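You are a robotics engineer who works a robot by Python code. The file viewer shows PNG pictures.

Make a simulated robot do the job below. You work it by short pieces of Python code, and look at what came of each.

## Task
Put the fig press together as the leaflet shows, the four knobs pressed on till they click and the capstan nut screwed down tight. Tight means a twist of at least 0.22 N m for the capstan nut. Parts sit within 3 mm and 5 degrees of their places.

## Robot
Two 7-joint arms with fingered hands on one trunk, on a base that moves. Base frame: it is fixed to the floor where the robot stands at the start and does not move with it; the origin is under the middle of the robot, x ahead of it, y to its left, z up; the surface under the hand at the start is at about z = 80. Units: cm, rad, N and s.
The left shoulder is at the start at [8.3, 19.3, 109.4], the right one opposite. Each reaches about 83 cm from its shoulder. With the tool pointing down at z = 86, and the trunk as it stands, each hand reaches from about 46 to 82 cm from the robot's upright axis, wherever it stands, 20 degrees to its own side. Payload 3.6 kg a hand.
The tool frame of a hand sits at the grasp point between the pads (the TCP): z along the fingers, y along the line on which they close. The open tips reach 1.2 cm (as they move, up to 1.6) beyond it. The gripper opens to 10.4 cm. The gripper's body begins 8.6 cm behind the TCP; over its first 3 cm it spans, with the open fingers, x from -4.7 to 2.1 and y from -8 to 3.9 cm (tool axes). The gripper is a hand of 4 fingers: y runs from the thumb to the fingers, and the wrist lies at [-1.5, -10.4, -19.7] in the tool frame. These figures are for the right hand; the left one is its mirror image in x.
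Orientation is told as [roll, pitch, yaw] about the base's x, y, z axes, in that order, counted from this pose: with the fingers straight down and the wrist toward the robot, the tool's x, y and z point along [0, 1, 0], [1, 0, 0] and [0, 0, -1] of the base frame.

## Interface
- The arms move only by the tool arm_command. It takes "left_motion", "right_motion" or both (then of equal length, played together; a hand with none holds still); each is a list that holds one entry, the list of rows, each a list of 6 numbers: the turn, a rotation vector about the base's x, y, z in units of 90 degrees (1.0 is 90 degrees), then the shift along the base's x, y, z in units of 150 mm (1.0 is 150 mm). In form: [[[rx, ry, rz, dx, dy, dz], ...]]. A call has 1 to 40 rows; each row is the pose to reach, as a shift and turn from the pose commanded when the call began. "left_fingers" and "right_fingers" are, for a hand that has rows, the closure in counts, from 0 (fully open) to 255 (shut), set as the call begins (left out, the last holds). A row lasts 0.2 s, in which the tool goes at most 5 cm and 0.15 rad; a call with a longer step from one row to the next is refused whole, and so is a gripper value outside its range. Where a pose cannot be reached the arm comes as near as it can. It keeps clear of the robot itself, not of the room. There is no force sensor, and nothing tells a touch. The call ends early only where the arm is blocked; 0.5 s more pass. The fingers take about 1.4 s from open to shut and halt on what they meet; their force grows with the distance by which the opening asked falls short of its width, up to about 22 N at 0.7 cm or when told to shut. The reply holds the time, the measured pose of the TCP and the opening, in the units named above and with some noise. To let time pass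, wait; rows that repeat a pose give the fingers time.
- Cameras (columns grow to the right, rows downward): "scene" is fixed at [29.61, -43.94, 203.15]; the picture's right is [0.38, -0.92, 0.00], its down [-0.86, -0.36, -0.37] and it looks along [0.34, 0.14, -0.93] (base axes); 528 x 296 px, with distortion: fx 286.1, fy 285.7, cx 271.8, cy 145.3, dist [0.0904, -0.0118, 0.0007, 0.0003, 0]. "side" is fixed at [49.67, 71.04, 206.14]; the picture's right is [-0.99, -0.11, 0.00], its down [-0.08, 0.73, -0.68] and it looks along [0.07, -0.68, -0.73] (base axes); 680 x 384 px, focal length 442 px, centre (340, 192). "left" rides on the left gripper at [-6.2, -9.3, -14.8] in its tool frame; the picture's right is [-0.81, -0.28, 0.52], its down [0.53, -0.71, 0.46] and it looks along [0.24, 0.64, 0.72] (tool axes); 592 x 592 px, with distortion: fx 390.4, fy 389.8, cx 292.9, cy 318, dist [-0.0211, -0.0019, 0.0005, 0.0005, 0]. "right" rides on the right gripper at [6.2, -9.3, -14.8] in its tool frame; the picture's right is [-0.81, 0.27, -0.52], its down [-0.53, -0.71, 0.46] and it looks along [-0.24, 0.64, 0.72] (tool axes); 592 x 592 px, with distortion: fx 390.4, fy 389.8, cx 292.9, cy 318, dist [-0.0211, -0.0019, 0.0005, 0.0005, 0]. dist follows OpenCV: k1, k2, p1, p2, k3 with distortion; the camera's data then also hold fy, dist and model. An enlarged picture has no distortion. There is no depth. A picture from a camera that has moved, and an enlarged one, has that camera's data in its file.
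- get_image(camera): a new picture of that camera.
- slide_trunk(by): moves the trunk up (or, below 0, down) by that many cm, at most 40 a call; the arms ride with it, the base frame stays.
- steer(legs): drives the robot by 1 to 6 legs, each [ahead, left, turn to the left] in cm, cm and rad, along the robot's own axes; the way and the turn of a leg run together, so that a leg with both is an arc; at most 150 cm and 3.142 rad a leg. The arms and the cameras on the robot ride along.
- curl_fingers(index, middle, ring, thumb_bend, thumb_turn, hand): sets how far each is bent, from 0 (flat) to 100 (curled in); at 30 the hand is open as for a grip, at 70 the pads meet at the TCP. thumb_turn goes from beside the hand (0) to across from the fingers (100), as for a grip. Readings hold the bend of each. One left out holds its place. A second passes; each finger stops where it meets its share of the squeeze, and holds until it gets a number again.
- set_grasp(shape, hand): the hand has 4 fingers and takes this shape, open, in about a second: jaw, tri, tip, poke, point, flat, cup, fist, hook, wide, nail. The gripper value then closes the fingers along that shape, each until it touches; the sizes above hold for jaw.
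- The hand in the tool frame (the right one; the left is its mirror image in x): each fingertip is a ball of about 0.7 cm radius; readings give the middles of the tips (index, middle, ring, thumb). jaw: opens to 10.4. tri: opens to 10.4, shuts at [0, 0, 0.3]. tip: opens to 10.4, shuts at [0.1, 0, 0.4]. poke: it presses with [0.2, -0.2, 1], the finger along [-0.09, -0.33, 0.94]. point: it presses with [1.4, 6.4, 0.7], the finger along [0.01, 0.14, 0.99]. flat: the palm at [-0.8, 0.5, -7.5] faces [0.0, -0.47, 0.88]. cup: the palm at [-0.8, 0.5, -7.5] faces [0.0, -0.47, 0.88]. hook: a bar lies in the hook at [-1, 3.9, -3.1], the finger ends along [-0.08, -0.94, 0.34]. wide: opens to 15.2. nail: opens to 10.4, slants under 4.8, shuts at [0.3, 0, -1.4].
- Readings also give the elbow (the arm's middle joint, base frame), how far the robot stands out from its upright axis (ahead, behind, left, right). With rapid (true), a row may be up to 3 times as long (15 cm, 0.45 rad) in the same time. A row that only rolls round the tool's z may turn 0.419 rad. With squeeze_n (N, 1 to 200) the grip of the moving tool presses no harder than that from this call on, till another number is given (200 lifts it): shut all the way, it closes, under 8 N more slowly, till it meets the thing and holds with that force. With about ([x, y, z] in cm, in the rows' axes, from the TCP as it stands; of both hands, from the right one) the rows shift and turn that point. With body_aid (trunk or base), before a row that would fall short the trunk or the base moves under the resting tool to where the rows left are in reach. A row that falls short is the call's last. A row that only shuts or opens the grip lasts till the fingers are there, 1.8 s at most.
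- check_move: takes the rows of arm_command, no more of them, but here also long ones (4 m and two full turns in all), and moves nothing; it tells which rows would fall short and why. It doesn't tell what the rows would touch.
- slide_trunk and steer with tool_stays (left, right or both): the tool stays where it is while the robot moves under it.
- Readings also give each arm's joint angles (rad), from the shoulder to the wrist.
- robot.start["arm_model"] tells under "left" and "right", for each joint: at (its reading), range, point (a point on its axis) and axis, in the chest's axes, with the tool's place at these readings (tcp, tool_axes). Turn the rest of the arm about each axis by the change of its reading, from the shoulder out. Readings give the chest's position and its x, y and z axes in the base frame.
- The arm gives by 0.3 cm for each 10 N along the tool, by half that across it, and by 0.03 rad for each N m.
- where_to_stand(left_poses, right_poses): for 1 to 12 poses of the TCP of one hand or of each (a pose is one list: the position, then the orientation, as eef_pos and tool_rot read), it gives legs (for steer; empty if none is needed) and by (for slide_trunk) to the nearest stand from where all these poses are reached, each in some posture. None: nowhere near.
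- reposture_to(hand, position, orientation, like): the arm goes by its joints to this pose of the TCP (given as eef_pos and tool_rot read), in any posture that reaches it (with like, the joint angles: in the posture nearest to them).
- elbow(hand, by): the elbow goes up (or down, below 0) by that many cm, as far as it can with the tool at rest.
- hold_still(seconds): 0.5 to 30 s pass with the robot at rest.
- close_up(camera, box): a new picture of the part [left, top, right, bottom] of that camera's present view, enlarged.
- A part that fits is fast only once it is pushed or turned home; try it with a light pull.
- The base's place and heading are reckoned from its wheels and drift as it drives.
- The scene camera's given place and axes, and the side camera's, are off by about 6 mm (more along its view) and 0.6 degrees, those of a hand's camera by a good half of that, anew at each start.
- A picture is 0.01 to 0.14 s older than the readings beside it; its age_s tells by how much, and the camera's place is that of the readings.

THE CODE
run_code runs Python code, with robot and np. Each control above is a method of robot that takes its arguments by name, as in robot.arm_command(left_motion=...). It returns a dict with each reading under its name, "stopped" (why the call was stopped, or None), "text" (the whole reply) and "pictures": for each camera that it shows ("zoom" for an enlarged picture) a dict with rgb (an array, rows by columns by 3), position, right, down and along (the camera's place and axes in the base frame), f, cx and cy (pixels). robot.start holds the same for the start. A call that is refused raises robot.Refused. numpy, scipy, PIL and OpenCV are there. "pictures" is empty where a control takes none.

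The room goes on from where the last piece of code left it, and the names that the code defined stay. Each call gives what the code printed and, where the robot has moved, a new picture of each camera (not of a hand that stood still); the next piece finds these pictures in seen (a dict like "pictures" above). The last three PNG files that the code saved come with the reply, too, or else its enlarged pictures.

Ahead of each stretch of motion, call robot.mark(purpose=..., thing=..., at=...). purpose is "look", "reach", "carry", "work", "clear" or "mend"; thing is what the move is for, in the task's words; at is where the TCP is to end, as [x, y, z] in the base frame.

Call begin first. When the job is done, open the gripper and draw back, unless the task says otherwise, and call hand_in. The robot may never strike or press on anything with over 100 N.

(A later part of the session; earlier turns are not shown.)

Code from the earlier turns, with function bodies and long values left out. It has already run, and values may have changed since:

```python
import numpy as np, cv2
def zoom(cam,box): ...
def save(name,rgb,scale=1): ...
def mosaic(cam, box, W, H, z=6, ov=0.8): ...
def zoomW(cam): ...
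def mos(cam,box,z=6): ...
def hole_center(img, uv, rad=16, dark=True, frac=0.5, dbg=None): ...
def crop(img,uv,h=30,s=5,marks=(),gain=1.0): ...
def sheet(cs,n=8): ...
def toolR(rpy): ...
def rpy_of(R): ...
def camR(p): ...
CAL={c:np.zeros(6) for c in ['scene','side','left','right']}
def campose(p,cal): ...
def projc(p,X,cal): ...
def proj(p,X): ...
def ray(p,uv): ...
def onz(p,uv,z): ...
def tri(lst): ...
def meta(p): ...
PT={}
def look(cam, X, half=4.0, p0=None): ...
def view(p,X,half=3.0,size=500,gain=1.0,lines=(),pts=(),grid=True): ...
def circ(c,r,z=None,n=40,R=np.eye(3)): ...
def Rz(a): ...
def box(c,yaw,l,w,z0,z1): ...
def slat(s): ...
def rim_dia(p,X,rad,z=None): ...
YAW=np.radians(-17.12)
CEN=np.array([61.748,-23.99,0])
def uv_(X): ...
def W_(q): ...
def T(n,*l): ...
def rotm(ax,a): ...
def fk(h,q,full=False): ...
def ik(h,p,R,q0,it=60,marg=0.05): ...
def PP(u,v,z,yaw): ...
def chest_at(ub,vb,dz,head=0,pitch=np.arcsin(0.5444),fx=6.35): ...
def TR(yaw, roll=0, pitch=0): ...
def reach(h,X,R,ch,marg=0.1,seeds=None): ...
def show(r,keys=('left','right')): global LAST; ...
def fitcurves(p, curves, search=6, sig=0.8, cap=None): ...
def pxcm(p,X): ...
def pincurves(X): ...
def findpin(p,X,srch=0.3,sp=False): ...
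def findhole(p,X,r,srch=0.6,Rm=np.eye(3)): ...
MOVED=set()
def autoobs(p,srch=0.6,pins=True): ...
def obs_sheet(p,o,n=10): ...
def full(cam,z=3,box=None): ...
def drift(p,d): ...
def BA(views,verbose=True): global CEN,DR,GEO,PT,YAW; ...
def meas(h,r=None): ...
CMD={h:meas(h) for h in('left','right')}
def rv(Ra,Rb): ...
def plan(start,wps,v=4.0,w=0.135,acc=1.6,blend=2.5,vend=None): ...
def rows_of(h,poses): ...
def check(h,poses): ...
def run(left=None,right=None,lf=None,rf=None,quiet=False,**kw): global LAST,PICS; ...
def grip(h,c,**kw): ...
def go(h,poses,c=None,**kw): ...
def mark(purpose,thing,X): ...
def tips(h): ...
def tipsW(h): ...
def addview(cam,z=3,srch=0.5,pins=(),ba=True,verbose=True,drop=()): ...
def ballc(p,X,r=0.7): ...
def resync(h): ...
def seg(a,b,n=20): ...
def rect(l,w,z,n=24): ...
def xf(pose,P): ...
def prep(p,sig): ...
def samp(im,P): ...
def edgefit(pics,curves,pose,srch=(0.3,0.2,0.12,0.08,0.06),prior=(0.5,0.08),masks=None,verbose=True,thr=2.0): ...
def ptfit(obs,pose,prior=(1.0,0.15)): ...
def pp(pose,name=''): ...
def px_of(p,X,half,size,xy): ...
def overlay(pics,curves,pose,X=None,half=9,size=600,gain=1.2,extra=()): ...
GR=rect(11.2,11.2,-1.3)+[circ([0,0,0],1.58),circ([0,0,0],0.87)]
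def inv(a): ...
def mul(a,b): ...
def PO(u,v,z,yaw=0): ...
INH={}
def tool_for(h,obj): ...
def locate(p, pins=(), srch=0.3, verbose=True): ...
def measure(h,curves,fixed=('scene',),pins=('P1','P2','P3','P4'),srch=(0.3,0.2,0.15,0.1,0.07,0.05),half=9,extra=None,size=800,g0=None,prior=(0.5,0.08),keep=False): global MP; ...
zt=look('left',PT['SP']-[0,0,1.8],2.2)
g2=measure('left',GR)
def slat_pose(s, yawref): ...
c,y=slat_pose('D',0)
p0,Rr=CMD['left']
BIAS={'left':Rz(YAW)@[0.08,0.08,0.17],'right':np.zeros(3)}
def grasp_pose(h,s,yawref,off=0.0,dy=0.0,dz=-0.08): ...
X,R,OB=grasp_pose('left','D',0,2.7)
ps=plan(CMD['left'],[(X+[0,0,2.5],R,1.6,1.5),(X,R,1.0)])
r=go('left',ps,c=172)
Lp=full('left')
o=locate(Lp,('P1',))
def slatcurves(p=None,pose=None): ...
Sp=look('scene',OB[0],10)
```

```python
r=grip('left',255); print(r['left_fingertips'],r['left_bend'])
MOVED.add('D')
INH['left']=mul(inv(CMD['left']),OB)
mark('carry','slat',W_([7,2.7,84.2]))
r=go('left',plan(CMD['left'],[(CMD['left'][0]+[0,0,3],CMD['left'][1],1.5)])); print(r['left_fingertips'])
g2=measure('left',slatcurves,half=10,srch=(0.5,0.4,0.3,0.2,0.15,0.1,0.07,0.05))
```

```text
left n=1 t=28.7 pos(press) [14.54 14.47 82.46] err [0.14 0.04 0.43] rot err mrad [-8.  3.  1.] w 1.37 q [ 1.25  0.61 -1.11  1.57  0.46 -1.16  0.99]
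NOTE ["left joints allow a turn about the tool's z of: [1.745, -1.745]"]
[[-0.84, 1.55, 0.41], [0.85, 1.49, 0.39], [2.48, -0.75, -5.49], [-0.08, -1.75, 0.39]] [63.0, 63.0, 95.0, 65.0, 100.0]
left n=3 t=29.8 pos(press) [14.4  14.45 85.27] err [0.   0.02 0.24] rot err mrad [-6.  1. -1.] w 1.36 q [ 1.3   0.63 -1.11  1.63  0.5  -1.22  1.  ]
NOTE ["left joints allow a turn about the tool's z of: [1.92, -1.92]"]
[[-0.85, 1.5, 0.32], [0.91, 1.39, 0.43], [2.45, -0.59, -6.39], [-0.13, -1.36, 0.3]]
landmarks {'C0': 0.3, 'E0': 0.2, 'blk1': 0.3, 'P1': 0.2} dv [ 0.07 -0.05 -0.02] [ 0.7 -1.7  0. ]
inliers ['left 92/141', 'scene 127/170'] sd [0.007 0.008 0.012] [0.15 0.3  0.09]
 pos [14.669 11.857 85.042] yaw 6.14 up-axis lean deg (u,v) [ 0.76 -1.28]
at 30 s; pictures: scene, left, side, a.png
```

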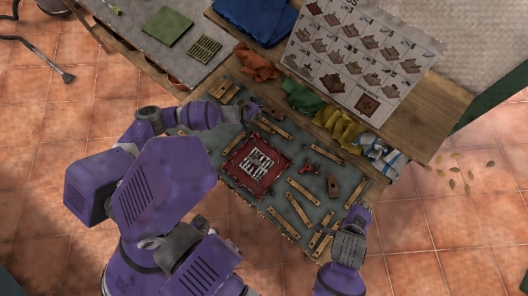

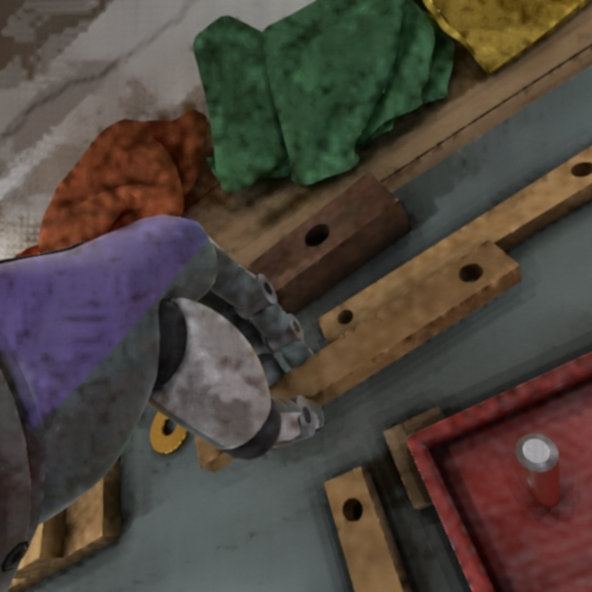

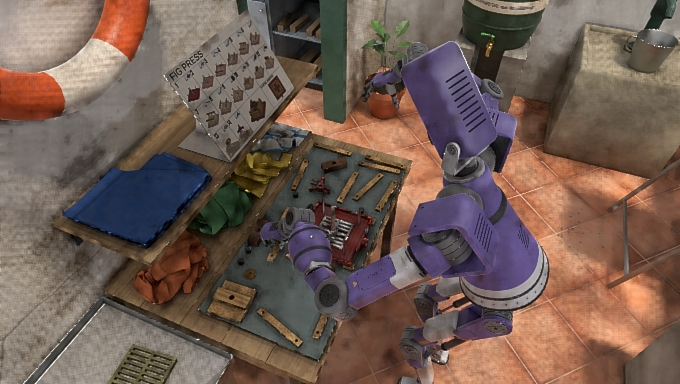

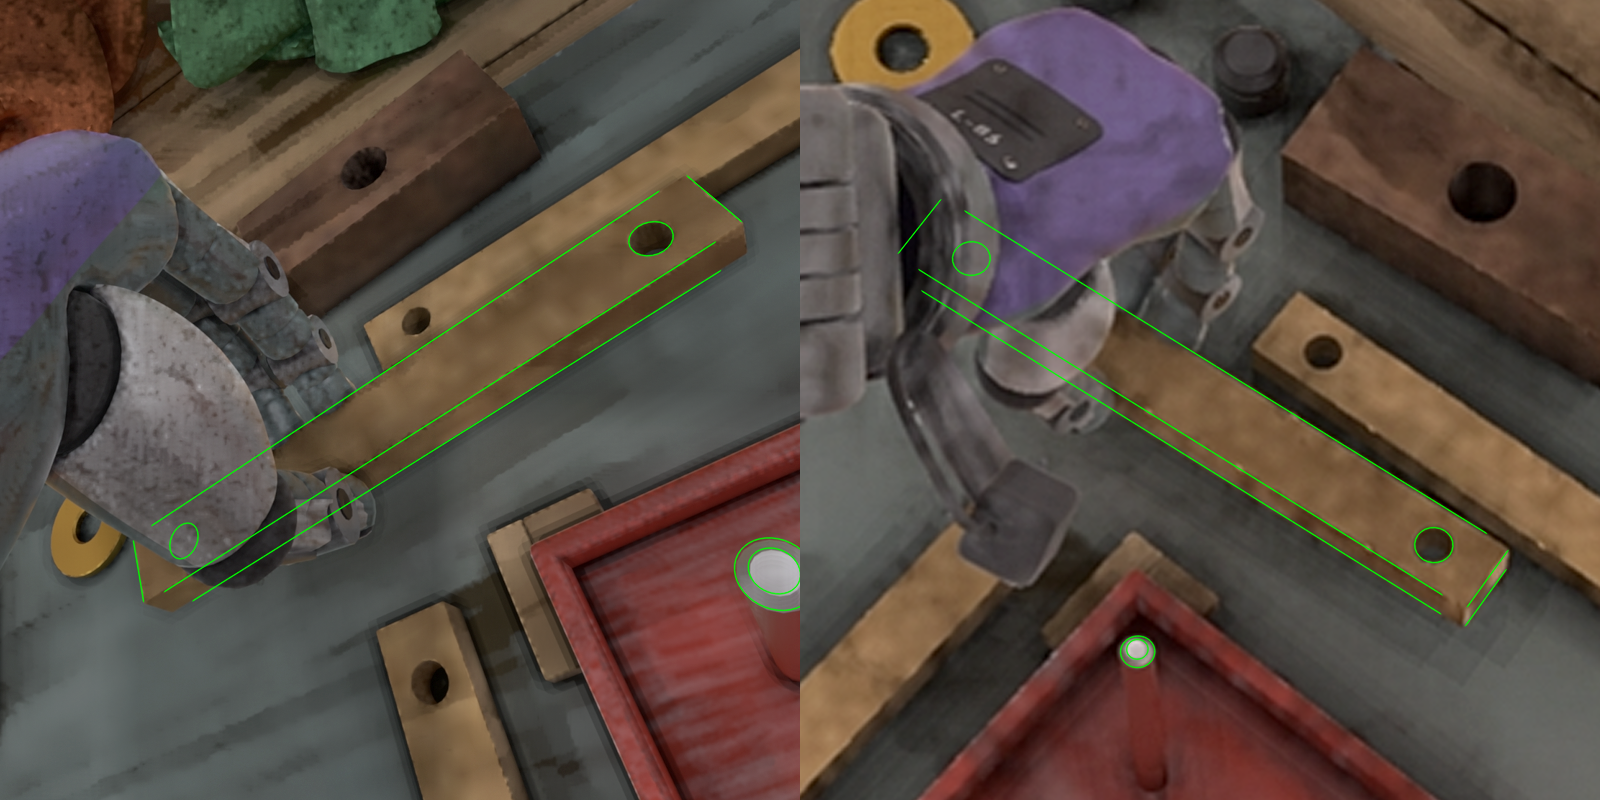

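```python
INH['left']=mul(inv(CMD['left']),g2)
ZP=GEO[2]; print(ZP,[uv_(PT['P%d'%i]).round(2) for i in(1,2,3,4)])
t1=tool_for('left',PO(7,0,ZP+1.2+0.55))
p0,Rr=CMD['left']
ps=plan(CMD['left'],[(np.r_[p0[:2],t1[0][2]+0.8],Rr,None,5),(t1[0]+[0,0,0.8],t1[1],None,2),t1],v=3.6)
for p,R in ps: print(uv_(mul((p,R),INH['left'])[0]).round(1),end=' ')
r=go('left',ps)
ex=[circ(PT['SP'],0.5),circ(PT['SP'],0.8,92.2)]+sum([pincurves(PT['P%d'%i]) for i in(1,2,3,4)],[])
g2=measure('left',slatcurves,fixed=('scene','side'),half=10,size=660,srch=(0.4,0.3,0.2,0.15,0.1,0.07,0.05))
def holes(g): return np.array([uv_(xf(g,[0,s*7,-1.2])) for s in(1,-1)])
print(holes(g2))
```

```text
90.40909771154534 [array([ 6.99,  7.  , 90.41]), array([ 6.99, -7.  , 90.41]), array([-7.  ,  7.  , 90.41]), array([-6.99, -7.  , 90.41])]
[14.7 11.9 86.2] [14.7 11.8 88.7] [14.  10.8 91.7] [12.3  8.2 92.9] [10.5  5.3 92.9] [ 8.6  2.5 92.9] [ 7.3  0.5 92.9] [ 7.   0.  92.2] left n=8 t=32.1 pos(press) [ 6.99  2.64 92.41] err [-0.02  0.05  0.32] rot err mrad [-3.  1. -1.] w 1.35 q [ 1.36  0.48 -1.14  1.94  0.48 -1.57  1.14]
NOTE ["left joints allow a turn about the tool's z of: [3.665, -1.92]"]
landmarks {'C0': 0.2, 'E1': 0.1, 'F0': 0.2, 'P1': 10.5, 'P2': 26.6} dv [-0.   -0.07 -0.03] [ 2.   0.6 -0.1]
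inliers ['left 96/146', 'scene 111/163', 'side 83/146'] sd [0.005 0.006 0.01 ] [0.11 0.27 0.05]
 pos [ 6.986 -0.035 92.246] yaw -1.41 up-axis lean deg (u,v) [ 0.3  -0.01]
[[ 7.152  6.963 91.046]
 [ 6.807 -7.033 91.046]]
at 32 s; pictures: scene, left, side, a.png
```

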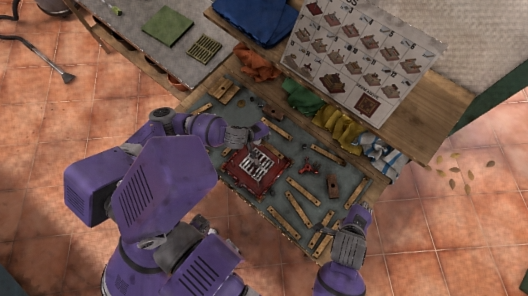

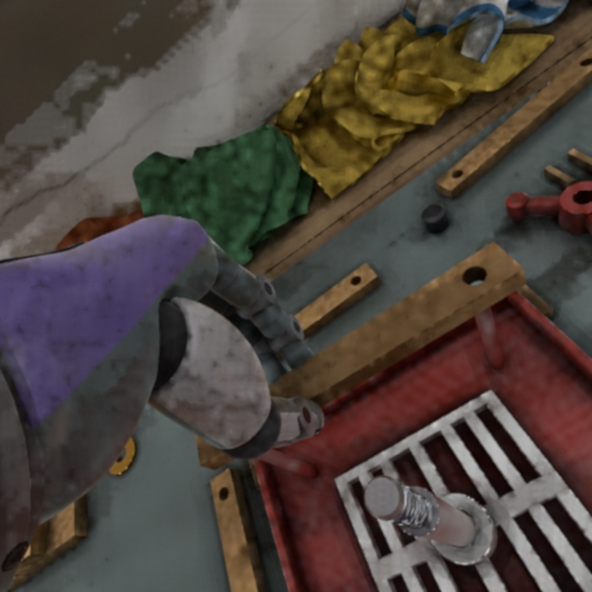

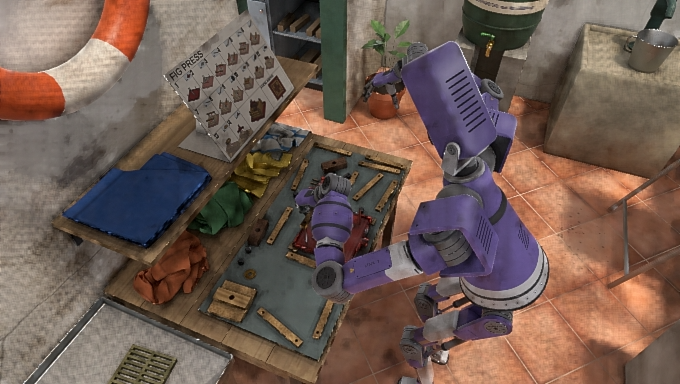

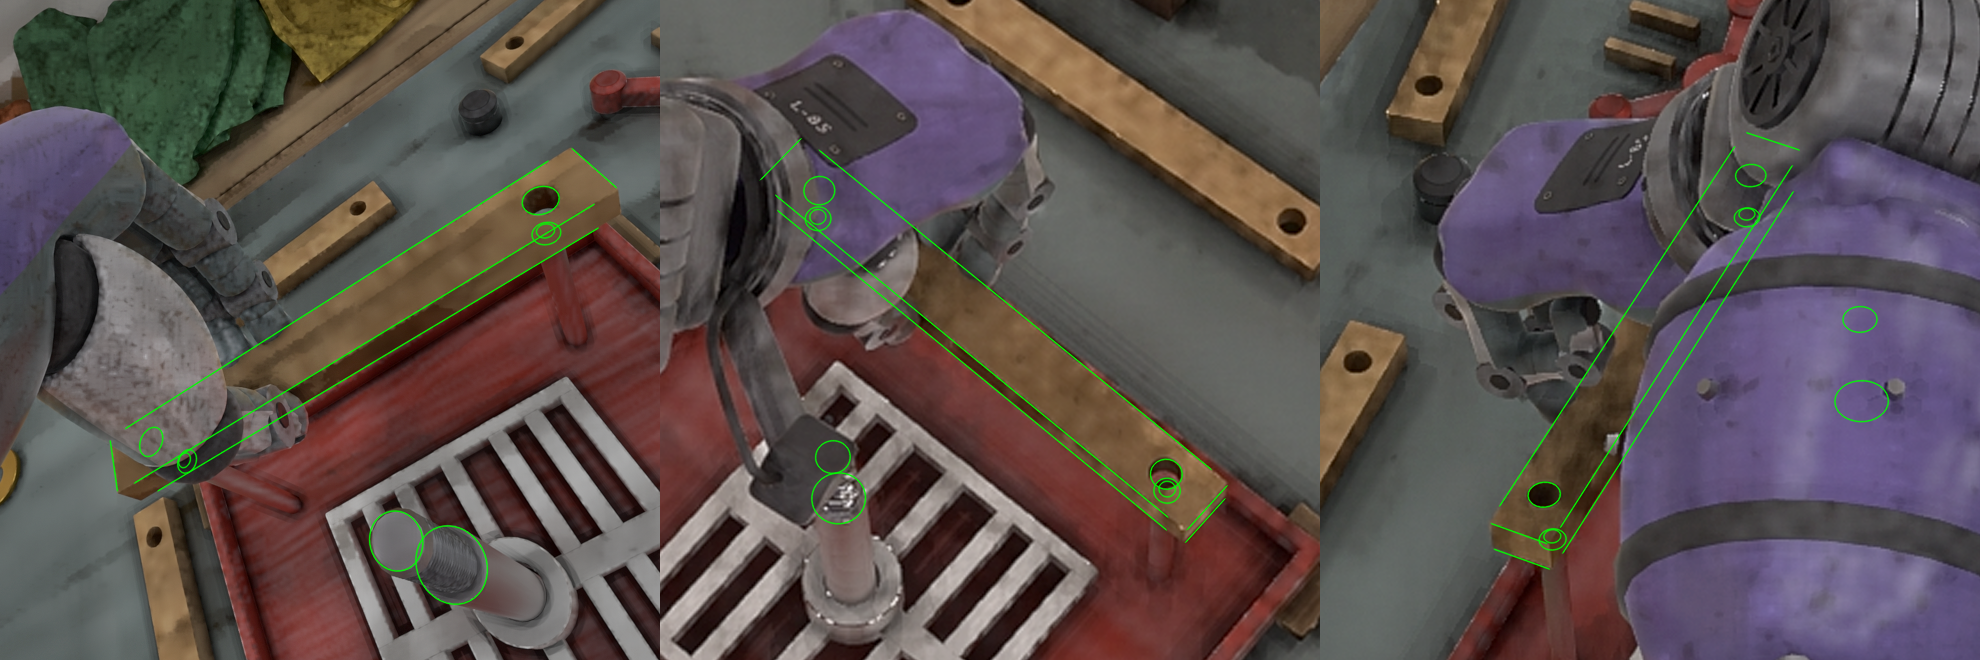

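```python
INH['left']=mul(inv(CMD['left']),g2)
ps=plan(CMD['left'],[tool_for('left',PO(7,0,ZP+1.2+0.25))+(0.5,0.1),tool_for('left',PO(7,0,ZP+1.2-0.5))+(0.45,)])
r=go('left',ps); print(r['left_fingertips'])
ALLP=('P1','P2','P3','P4','SP')
g2=measure('left',slatcurves,fixed=('scene','side'),pins=ALLP,half=10,size=660,srch=(0.4,0.3,0.2,0.15,0.1,0.07,0.05)); print(holes(g2))
```

```text
left n=4 t=33.1 pos(press) [ 7.15  2.63 91.14] err [0.19 0.01 0.19] rot err mrad [-2.  3. -1.] w 1.35 q [ 1.34  0.47 -1.15  1.93  0.44 -1.56  1.17]
NOTE ["left joints allow a turn about the tool's z of: [3.665, -1.92]"]
[[-0.85, 1.5, 0.32], [0.85, 1.39, 0.41], [2.46, -0.39, -6.6], [0.0, -1.53, 0.27]]
landmarks {'C0': 0.5, 'E1': 0.4, 'F0': 0.5, 'P1': 26.3, 'P2': 3.5, 'SP': 0.3} dv [ 0.14  0.04 -0.01] [ 0.  -0.4  1.4]
inliers ['left 102/157', 'scene 114/164', 'side 89/149'] sd [0.005 0.007 0.011] [0.12 0.27 0.06]
 pos [ 7.05  -0.025 91.053] yaw 0.05 up-axis lean deg (u,v) [ 0.38 -0.21]
[[ 7.036  6.979 89.878]
 [ 7.049 -7.021 89.827]]
at 33 s; pictures: scene, left, side, a.png
```

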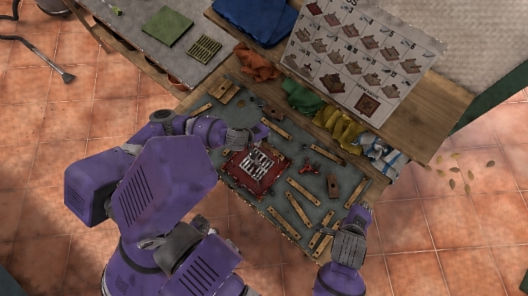

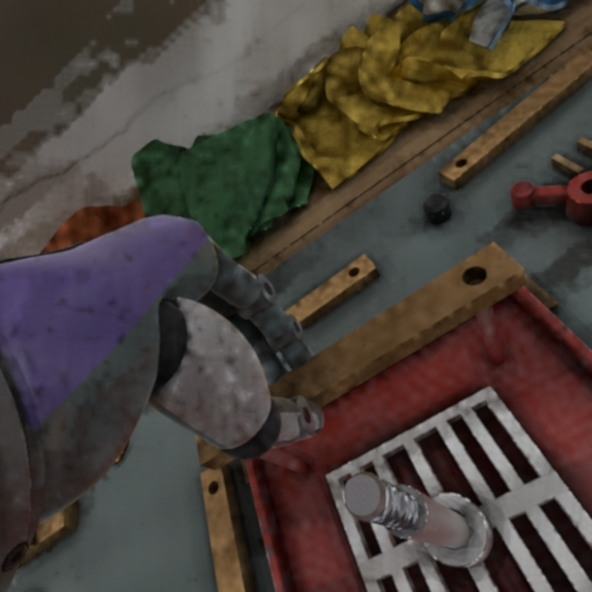

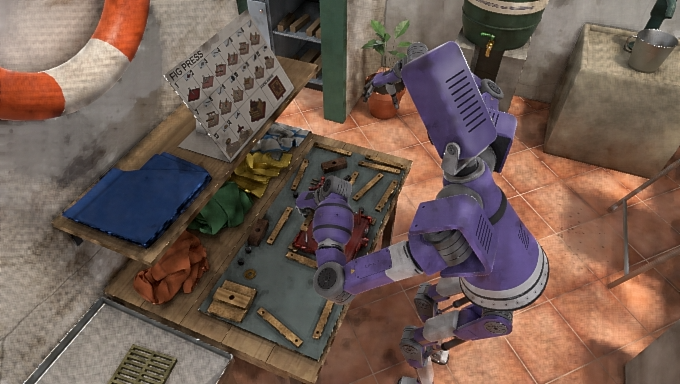

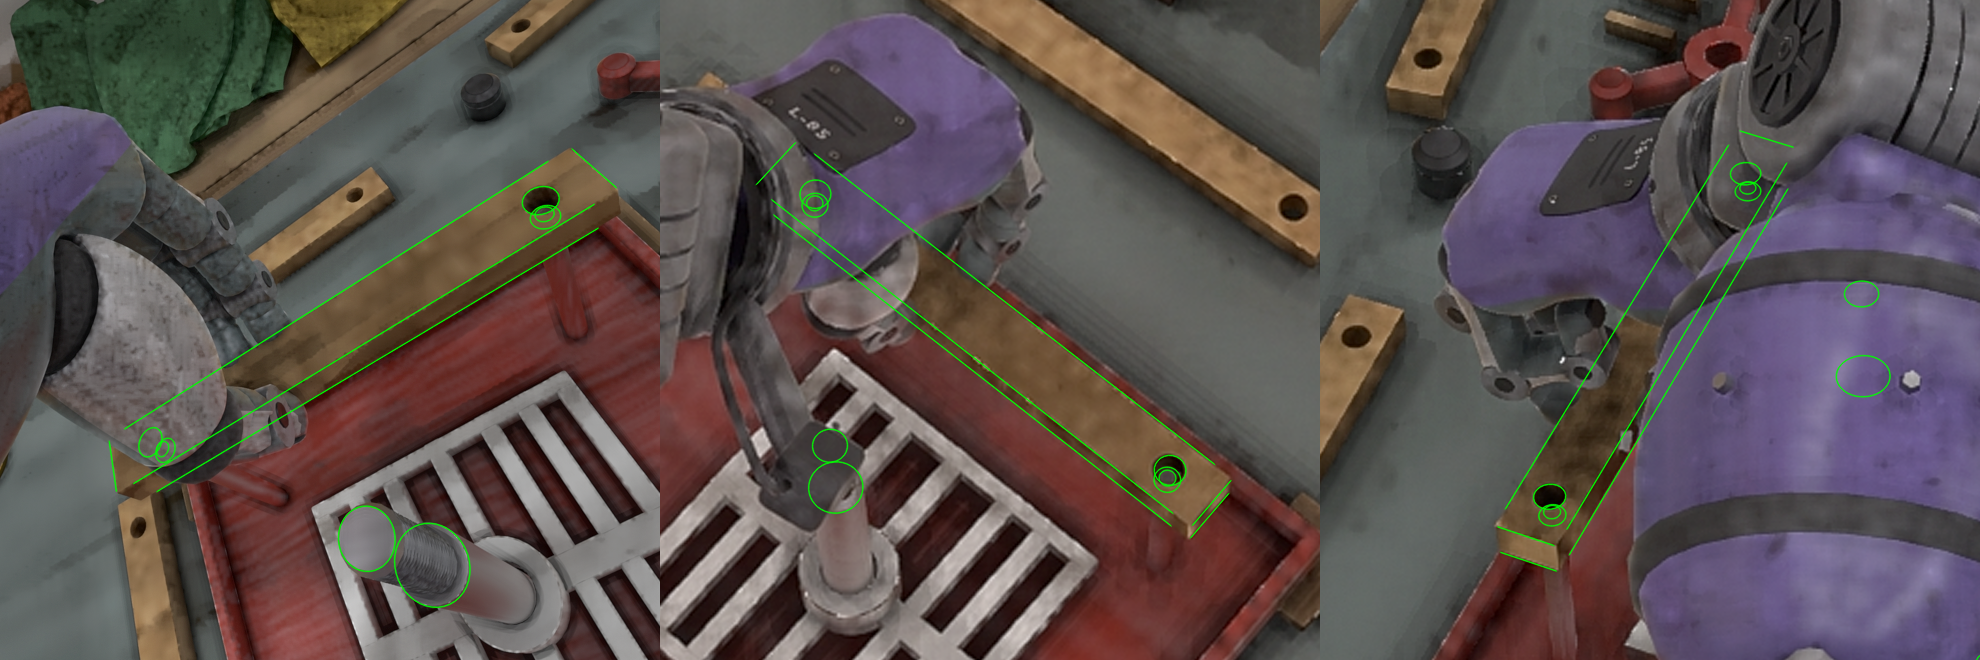

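```python
INH['left']=mul(inv(CMD['left']),g2)
ps=plan(CMD['left'],[tool_for('left',PO(7,0,84.3))+(1.6,)])
r=go('left',ps)
g2=measure('left',slatcurves,fixed=('scene','side'),pins=ALLP,half=10,size=660,srch=(0.4,0.3,0.2,0.15,0.1,0.07,0.05)); print(holes(g2))
```

```text
left n=5 t=34.5 pos(press) [ 6.98  2.77 84.32] err [0.07 0.13 0.13] rot err mrad [ 1. -3. -2.] w 1.35 q [ 1.24  0.47 -1.23  1.83  0.31 -1.4   1.2 ]
NOTE ["left joints allow a turn about the tool's z of: [3.142, -2.094]"]
landmarks {'C0': 0.3, 'E1': 0.4, 'F0': 0.7, 'P1': 16.4, 'P2': 1.9, 'SP': 0.2} dv [0.08 0.07 0.01] [ 0.6  0.7 -0.2]
inliers ['left 93/156', 'scene 107/162', 'side 85/150'] sd [0.006 0.007 0.011] [0.12 0.26 0.06]
 pos [ 6.966  0.1   84.258] yaw -0.32 up-axis lean deg (u,v) [-0.44  0.53]
[[ 7.015  7.089 82.994]
 [ 6.935 -6.91  83.123]]
at 35 s; pictures: scene, left, side, a.png
```

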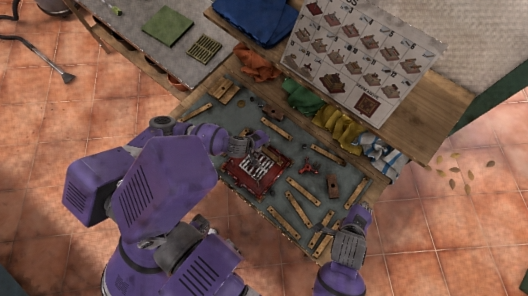

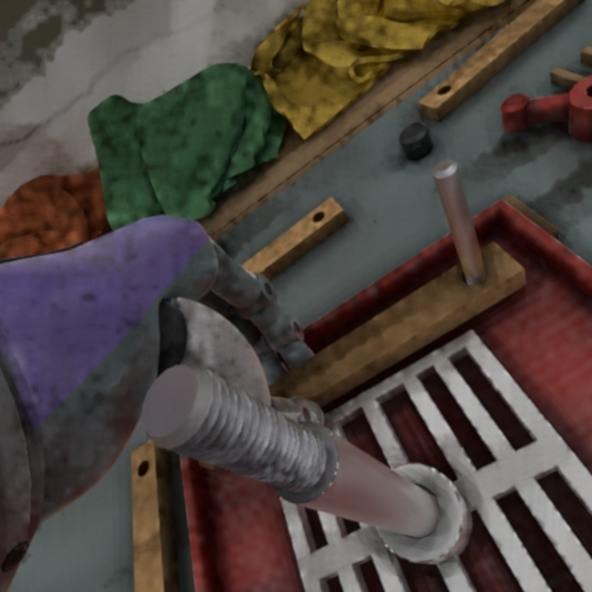

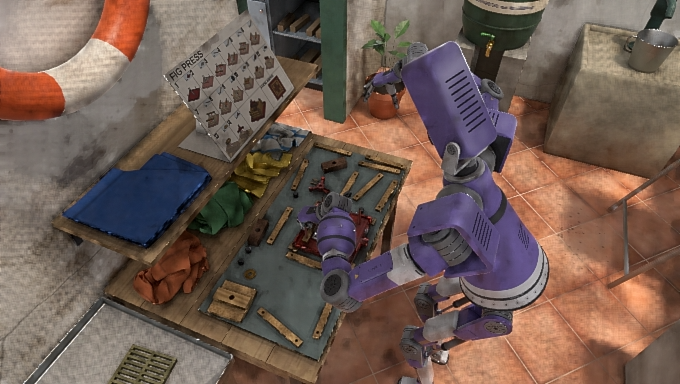

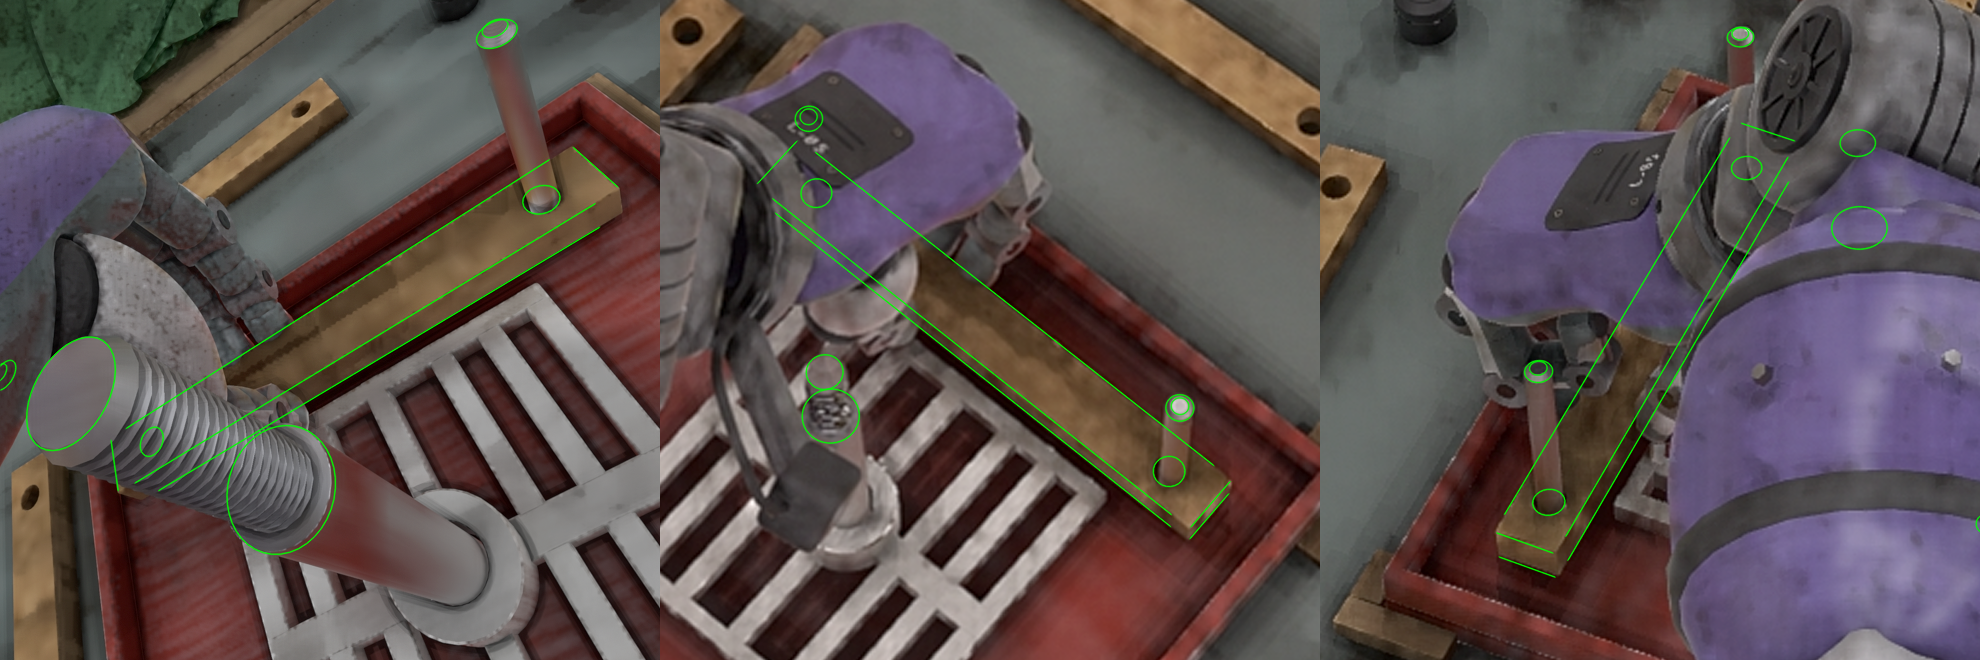

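```python
tp=meas('left')
for n,a,b in [('index PIP',(222,212),(375,203)),('index DIP',(266,278),(350,246)),('thumb IP',(291,418),(233,338))]:
    X,e=tri([(MP[0],px_of(MP[0],g2[0],10,660,a)),(MP[1],px_of(MP[1],g2[0],10,660,b))]); print(n,xf(inv(tp),X),e)
mark('clear','slat',CMD['left'][0]+[0,0,9])
r=grip('left',178); print(r['left_fingertips'])
g2=measure('left',slatcurves,fixed=('scene','side'),pins=ALLP,half=10,size=660,g0=PO(7,0,83.35),srch=(0.3,0.2,0.15,0.1,0.07,0.05)); print(holes(g2))
```

```text
index PIP [-2.071  3.04  -3.623] [array([-1.5,  0.8]), array([0.3, 0.2])]
index DIP [-1.705  2.203 -1.026] [array([-2.8,  1.4]), array([0.5, 0.4])]
thumb IP [-0.842 -2.224 -0.686] [array([ 0.3, -0.2]), array([-0.1, -0. ])]
left n=1 t=36.1 pos(press) [ 6.95  2.79 84.36] err [0.04 0.14 0.17] rot err mrad [ 1. -3. -2.] w 2.96 q [ 1.24  0.48 -1.23  1.83  0.31 -1.4   1.2 ]
NOTE ["left joints allow a turn about the tool's z of: [3.142, -2.094]"]
[[-0.91, 2.33, 0.37], [0.81, 2.26, 0.4], [2.48, -0.67, -5.53], [0.0, -2.4, 0.26]]
landmarks {'C0': 0.4, 'E1': 0.3, 'F0': 0.8, 'P1': 16.9, 'P2': 1.7, 'SP': 0.2} dv [0.08 0.07 0.01] [ 0.6  0.7 -0.2]
inliers ['left 85/140', 'scene 105/163', 'side 71/158'] sd [0.006 0.007 0.011] [0.13 0.28 0.06]
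 pos [ 6.952  0.078 83.266] yaw -0.18 up-axis lean deg (u,v) [0.01 0.3 ]
[[ 6.974  7.072 82.03 ]
 [ 6.931 -6.928 82.102]]
at 36 s; pictures: scene, left, side, a.png
```

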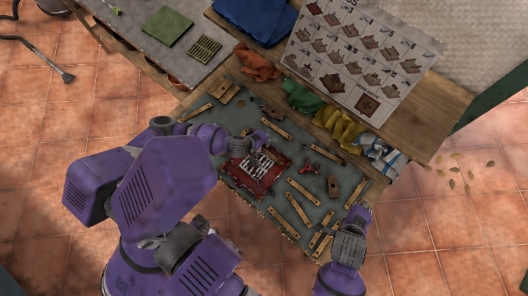

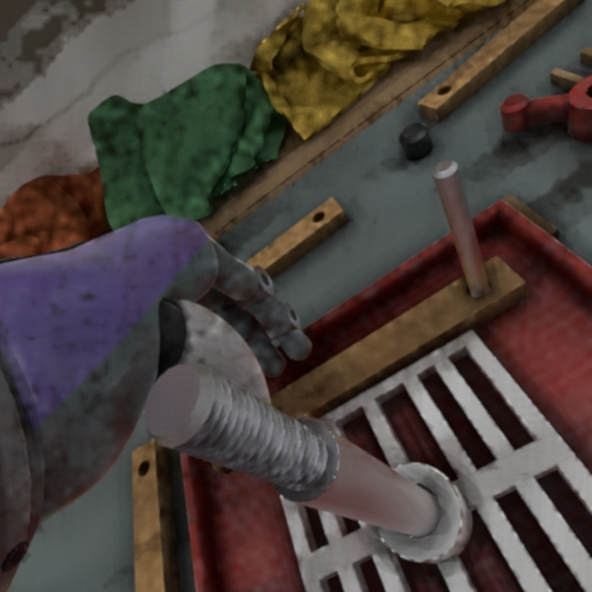

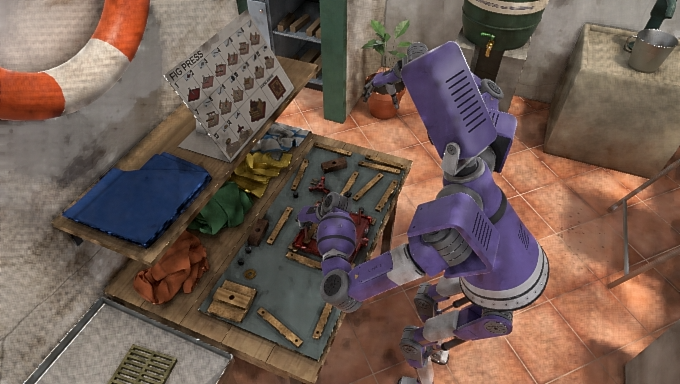

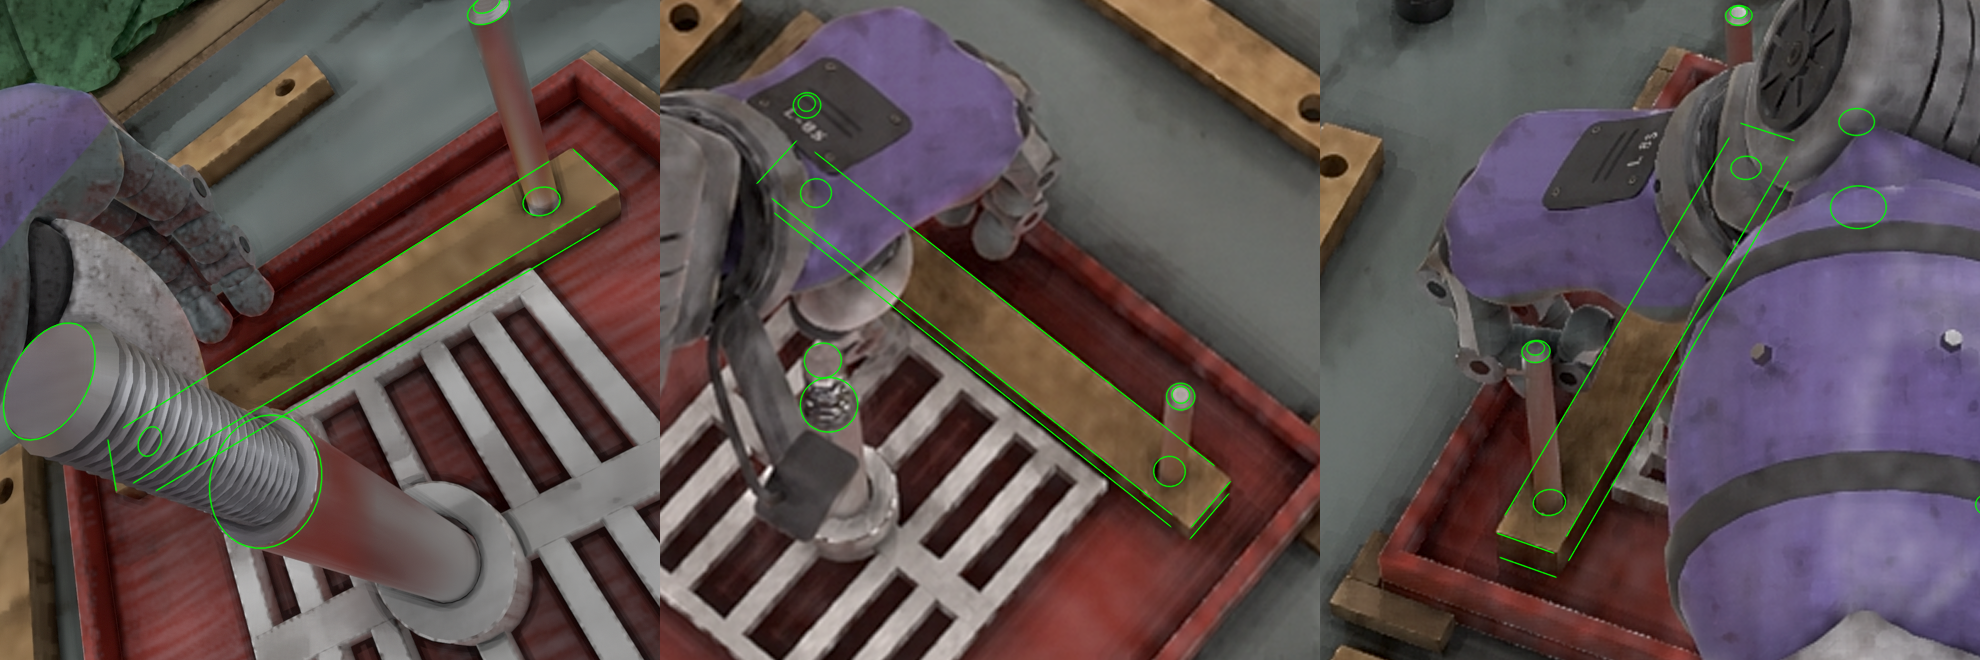

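```python
BIAS['left']=Rz(YAW)@[0.07,0.08,0.2]
XC,RC,OBC=grasp_pose('left','C',-90,0,dy=-0.3,dz=0.05)
p0,Rr=CMD['left']
ps=plan(CMD['left'],[(p0+[0,0,9.5],Rr,3.0,2.0),(XC+[0,0,11],TR(-70),None,4),(XC+[0,0,5],RC)],v=3.6)
for p,R in ps: print(uv_(p).round(1),end=' ')
mark('clear','slat',XC+[0,0,5])
r=go('left',ps)
resync('right')
for off in (0,-1.5,-2.7):
    X,R,OB=grasp_pose('right','I',0,off,dz=0.05)
    print(off,uv_(X),check('right',[(X+[0,0,10],R),(X,R),(X+[0,0,11],R),(W_([-7,off,93]),TR(0)),(W_([-7,off,84]),TR(0))]))
```

```text
[ 6.9  2.6 85.5] [ 6.9  2.6 88.2] [ 6.9  2.6 91.2] [ 6.7  3.2 93.6] [ 6.1  4.6 93.6] [ 5.6  5.9 93.5] [ 5.   7.2 93.5] [ 4.5  8.6 93.4] [ 3.9  9.9 93.3] [ 3.4 11.3 93.3] [ 2.8 12.6 93.2] [ 2.3 13.8 93. ] [ 2.1 14.5 91.8] [ 2.  14.6 89.7] [ 2.  14.6 87.9] [ 2.  14.6 87.1] left n=16 t=39.7 pos(press) [ 2.16 14.64 87.23] err [0.15 0.   0.1 ] rot err mrad [-4.  5.  0.] w 2.96 q [ 1.34  0.87 -1.12  1.66  1.7  -1.14 -1.  ]
NOTE ["left joints allow a turn about the tool's z of: [2.443, -3.316]"]
0 [-11.678 -24.527  82.331] right hand would fall short: row 1, 2, 3, 4, 5 (row 1: joint 4 at its end (1 is at the shoulder); short by 11.5 cm and 0.052 rad; another posture of the arm reaches the last pose; with body_aid the robot looks for a place from which the rows are in reach)
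right fingertips at the last pose, as now bent (base frame): [[60.8, -23.1, 83.6], [60.4, -24.7, 83.5], [59.9, -26.4, 83.9], [49.5, -20.2, 83.7]]
-1.5 [-11.816 -26.02   82.331] right hand would fall short: row 1, 2, 3, 4, 5 (row 1: joint 4 at its end (1 is at the shoulder); short by 10.5 cm and 0.035 rad; another posture of the arm reaches the last pose; with body_aid the robot looks for a place from which the rows are in reach)
right fingertips at the last pose, as now bent (base frame): [[60.4, -24.5, 83.6], [60.0, -26.2, 83.5], [59.5, -27.8, 83.9], [49.0, -21.7, 83.7]]
-2.7 [-11.926 -27.215  82.331] right hand would fall short: row 1, 2, 3, 4, 5 (row 1: joint 4 at its end (1 is at the shoulder); short by 9.6 cm and 0.035 rad; another posture of the arm reaches the last pose; with body_aid the robot looks for a place from which the rows are in reach)
right fingertips at the last pose, as now bent (base frame): [[60.0, -25.7, 83.6], [59.6, -27.3, 83.5], [59.2, -28.9, 83.9], [48.7, -22.8, 83.7]]
at 40 s; pictures: scene, left, side
```

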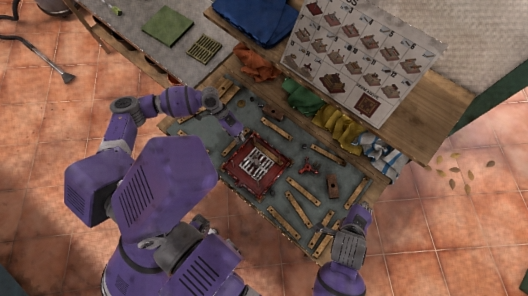

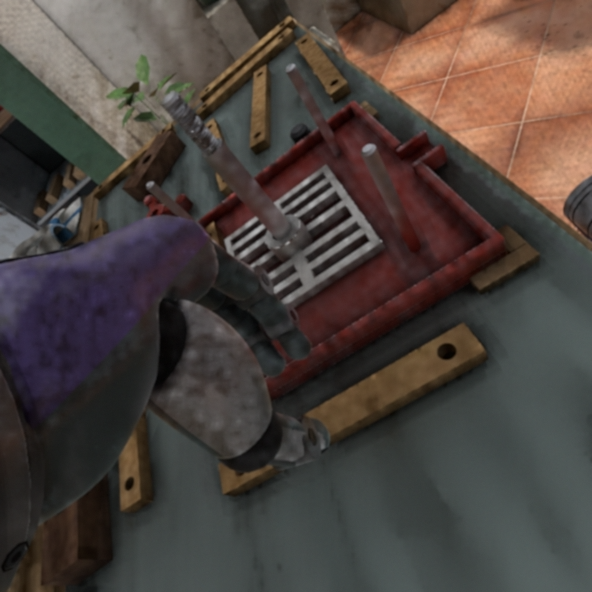

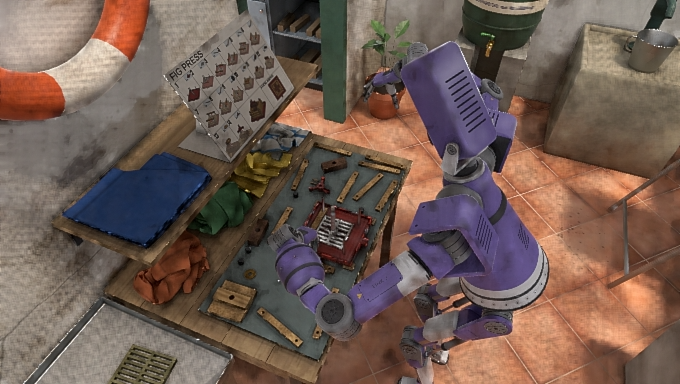

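```python
Lp,o=addview('left',pins=('P2','P3','P4','SP'),verbose=False); print(list(o),GEO,CEN,np.degrees(YAW),CAL['left'])
X,R,OB=grasp_pose('right','H',0,0,dz=0.05)
ps=plan(CMD['right'],[(X+W_([2,-5,14])-CEN,TR(-10),None,8),(X+[0,0,4.5],R)],v=3.8)
t=check('right',ps); print(t)
if t.startswith('every'):
    mark('reach','slat',X)
    r=robot.set_grasp(shape='tri',hand='right'); LAST=r
    r=go('right',ps,c=172); print(r['right_fingertips'])
    Rp,o=addview('right',pins=('P2','P4','SP'))
```

```text
['C1', 'E0', 'F1', 'G1', 'H0', 'H1', 'I0', 'I1', 'J0', 'J1', 'K1', 'nut', 'P2', 'P3', 'P4', 'SP'] [82.287 14.001 90.408] [ 61.784 -24.043   0.   ] -17.001836741384484 [ 0.018  0.042 -0.404 -0.002  0.005  0.002]
every row is in reach
right fingertips at the last pose, as now bent (base frame): [[55.9, -50.5, 86.4], [55.1, -51.9, 86.3], [54.1, -53.3, 86.7], [45.9, -44.4, 86.5]]
right n=10 t=43.0 pos(press) [ -3.52 -25.87  86.9 ] err [0.05 0.02 0.06] rot err mrad [-0.  3.  1.] w 3.38 q [ 0.46  0.96 -0.4   2.34  0.32 -1.48  1.11]
NOTE ["right joints allow a turn about the tool's z of: [0.524, -4.363]"]
[[0.89, 2.34, 0.39], [-0.81, 2.36, 0.4], [-2.46, -0.72, -5.49], [0.0, -2.46, 0.24]]
{'F0': [-0.03, 0.15], 'F1': [-0.02, 0.08], 'G0': [-0.11, 0.16], 'H0': [-0.14, 0.15], 'L0': [-0.04, 0.03], 'blk2': [-0.05, 0.06], 'nut': [-0.05, 0.14]}
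scene [-0.302  0.125  0.405] [-0.404  0.377 -0.313]
side [0.074 0.055 0.267] [0.134 0.111 0.178]
left [ 0.009  0.032 -0.399] [-0.127  0.277  0.094]
right [0.034 0.157 0.375] [-0.044 -0.248 -0.169]
g [82.311 13.993 90.427] drift [0.212 0.013 0.003] cost 39.65949384436237 CEN [ 61.803 -24.03    0.   ] -16.94884497146841
0 scene 33 rms 0.14 {} 
1 side 33 rms 0.09 {} 
2 right 20 rms 0.3 {} (array([-0.  , -0.  , -0.03]), array([ 0.9, -0.4, -0.1]))
3 left 14 rms 0.12 {} (array([ 0.  , -0.02,  0.01]), array([ 0.5, -0.6, -0.1]))
4 right 10 rms 0.11 {} (array([-0.03,  0.03, -0.03]), array([-1.5, -0.4,  0.1]))
5 left 8 rms 0.1 {} (array([-0.04,  0.04,  0.07]), array([-0.5, -0.7,  1. ]))
6 left 5 rms 0.14 {} (array([ 0.02,  0.04, -0.07]), array([-1.2,  1.3,  0.1]))
7 left 15 rms 0.11 {} (array([ 0.01, -0.  , -0.05]), array([ 0.6,  0.4, -0.1]))
8 left 6 rms 0.08 {} (array([ 0.  , -0.07,  0.03]), array([1.8, 0. , 0.6]))
9 left 16 rms 0.18 {} (array([ 0.01,  0.01, -0.02]), array([-1.4,  0.3, -1.3]))
10 right 7 rms 0.1 {} (array([ 0.03, -0.02,  0.12]), array([ 0.4,  0.3, -0.3]))
at 43 s; pictures: scene, right, side, 509_zoom.png, 510_zoom.png, 511_zoom.png
```

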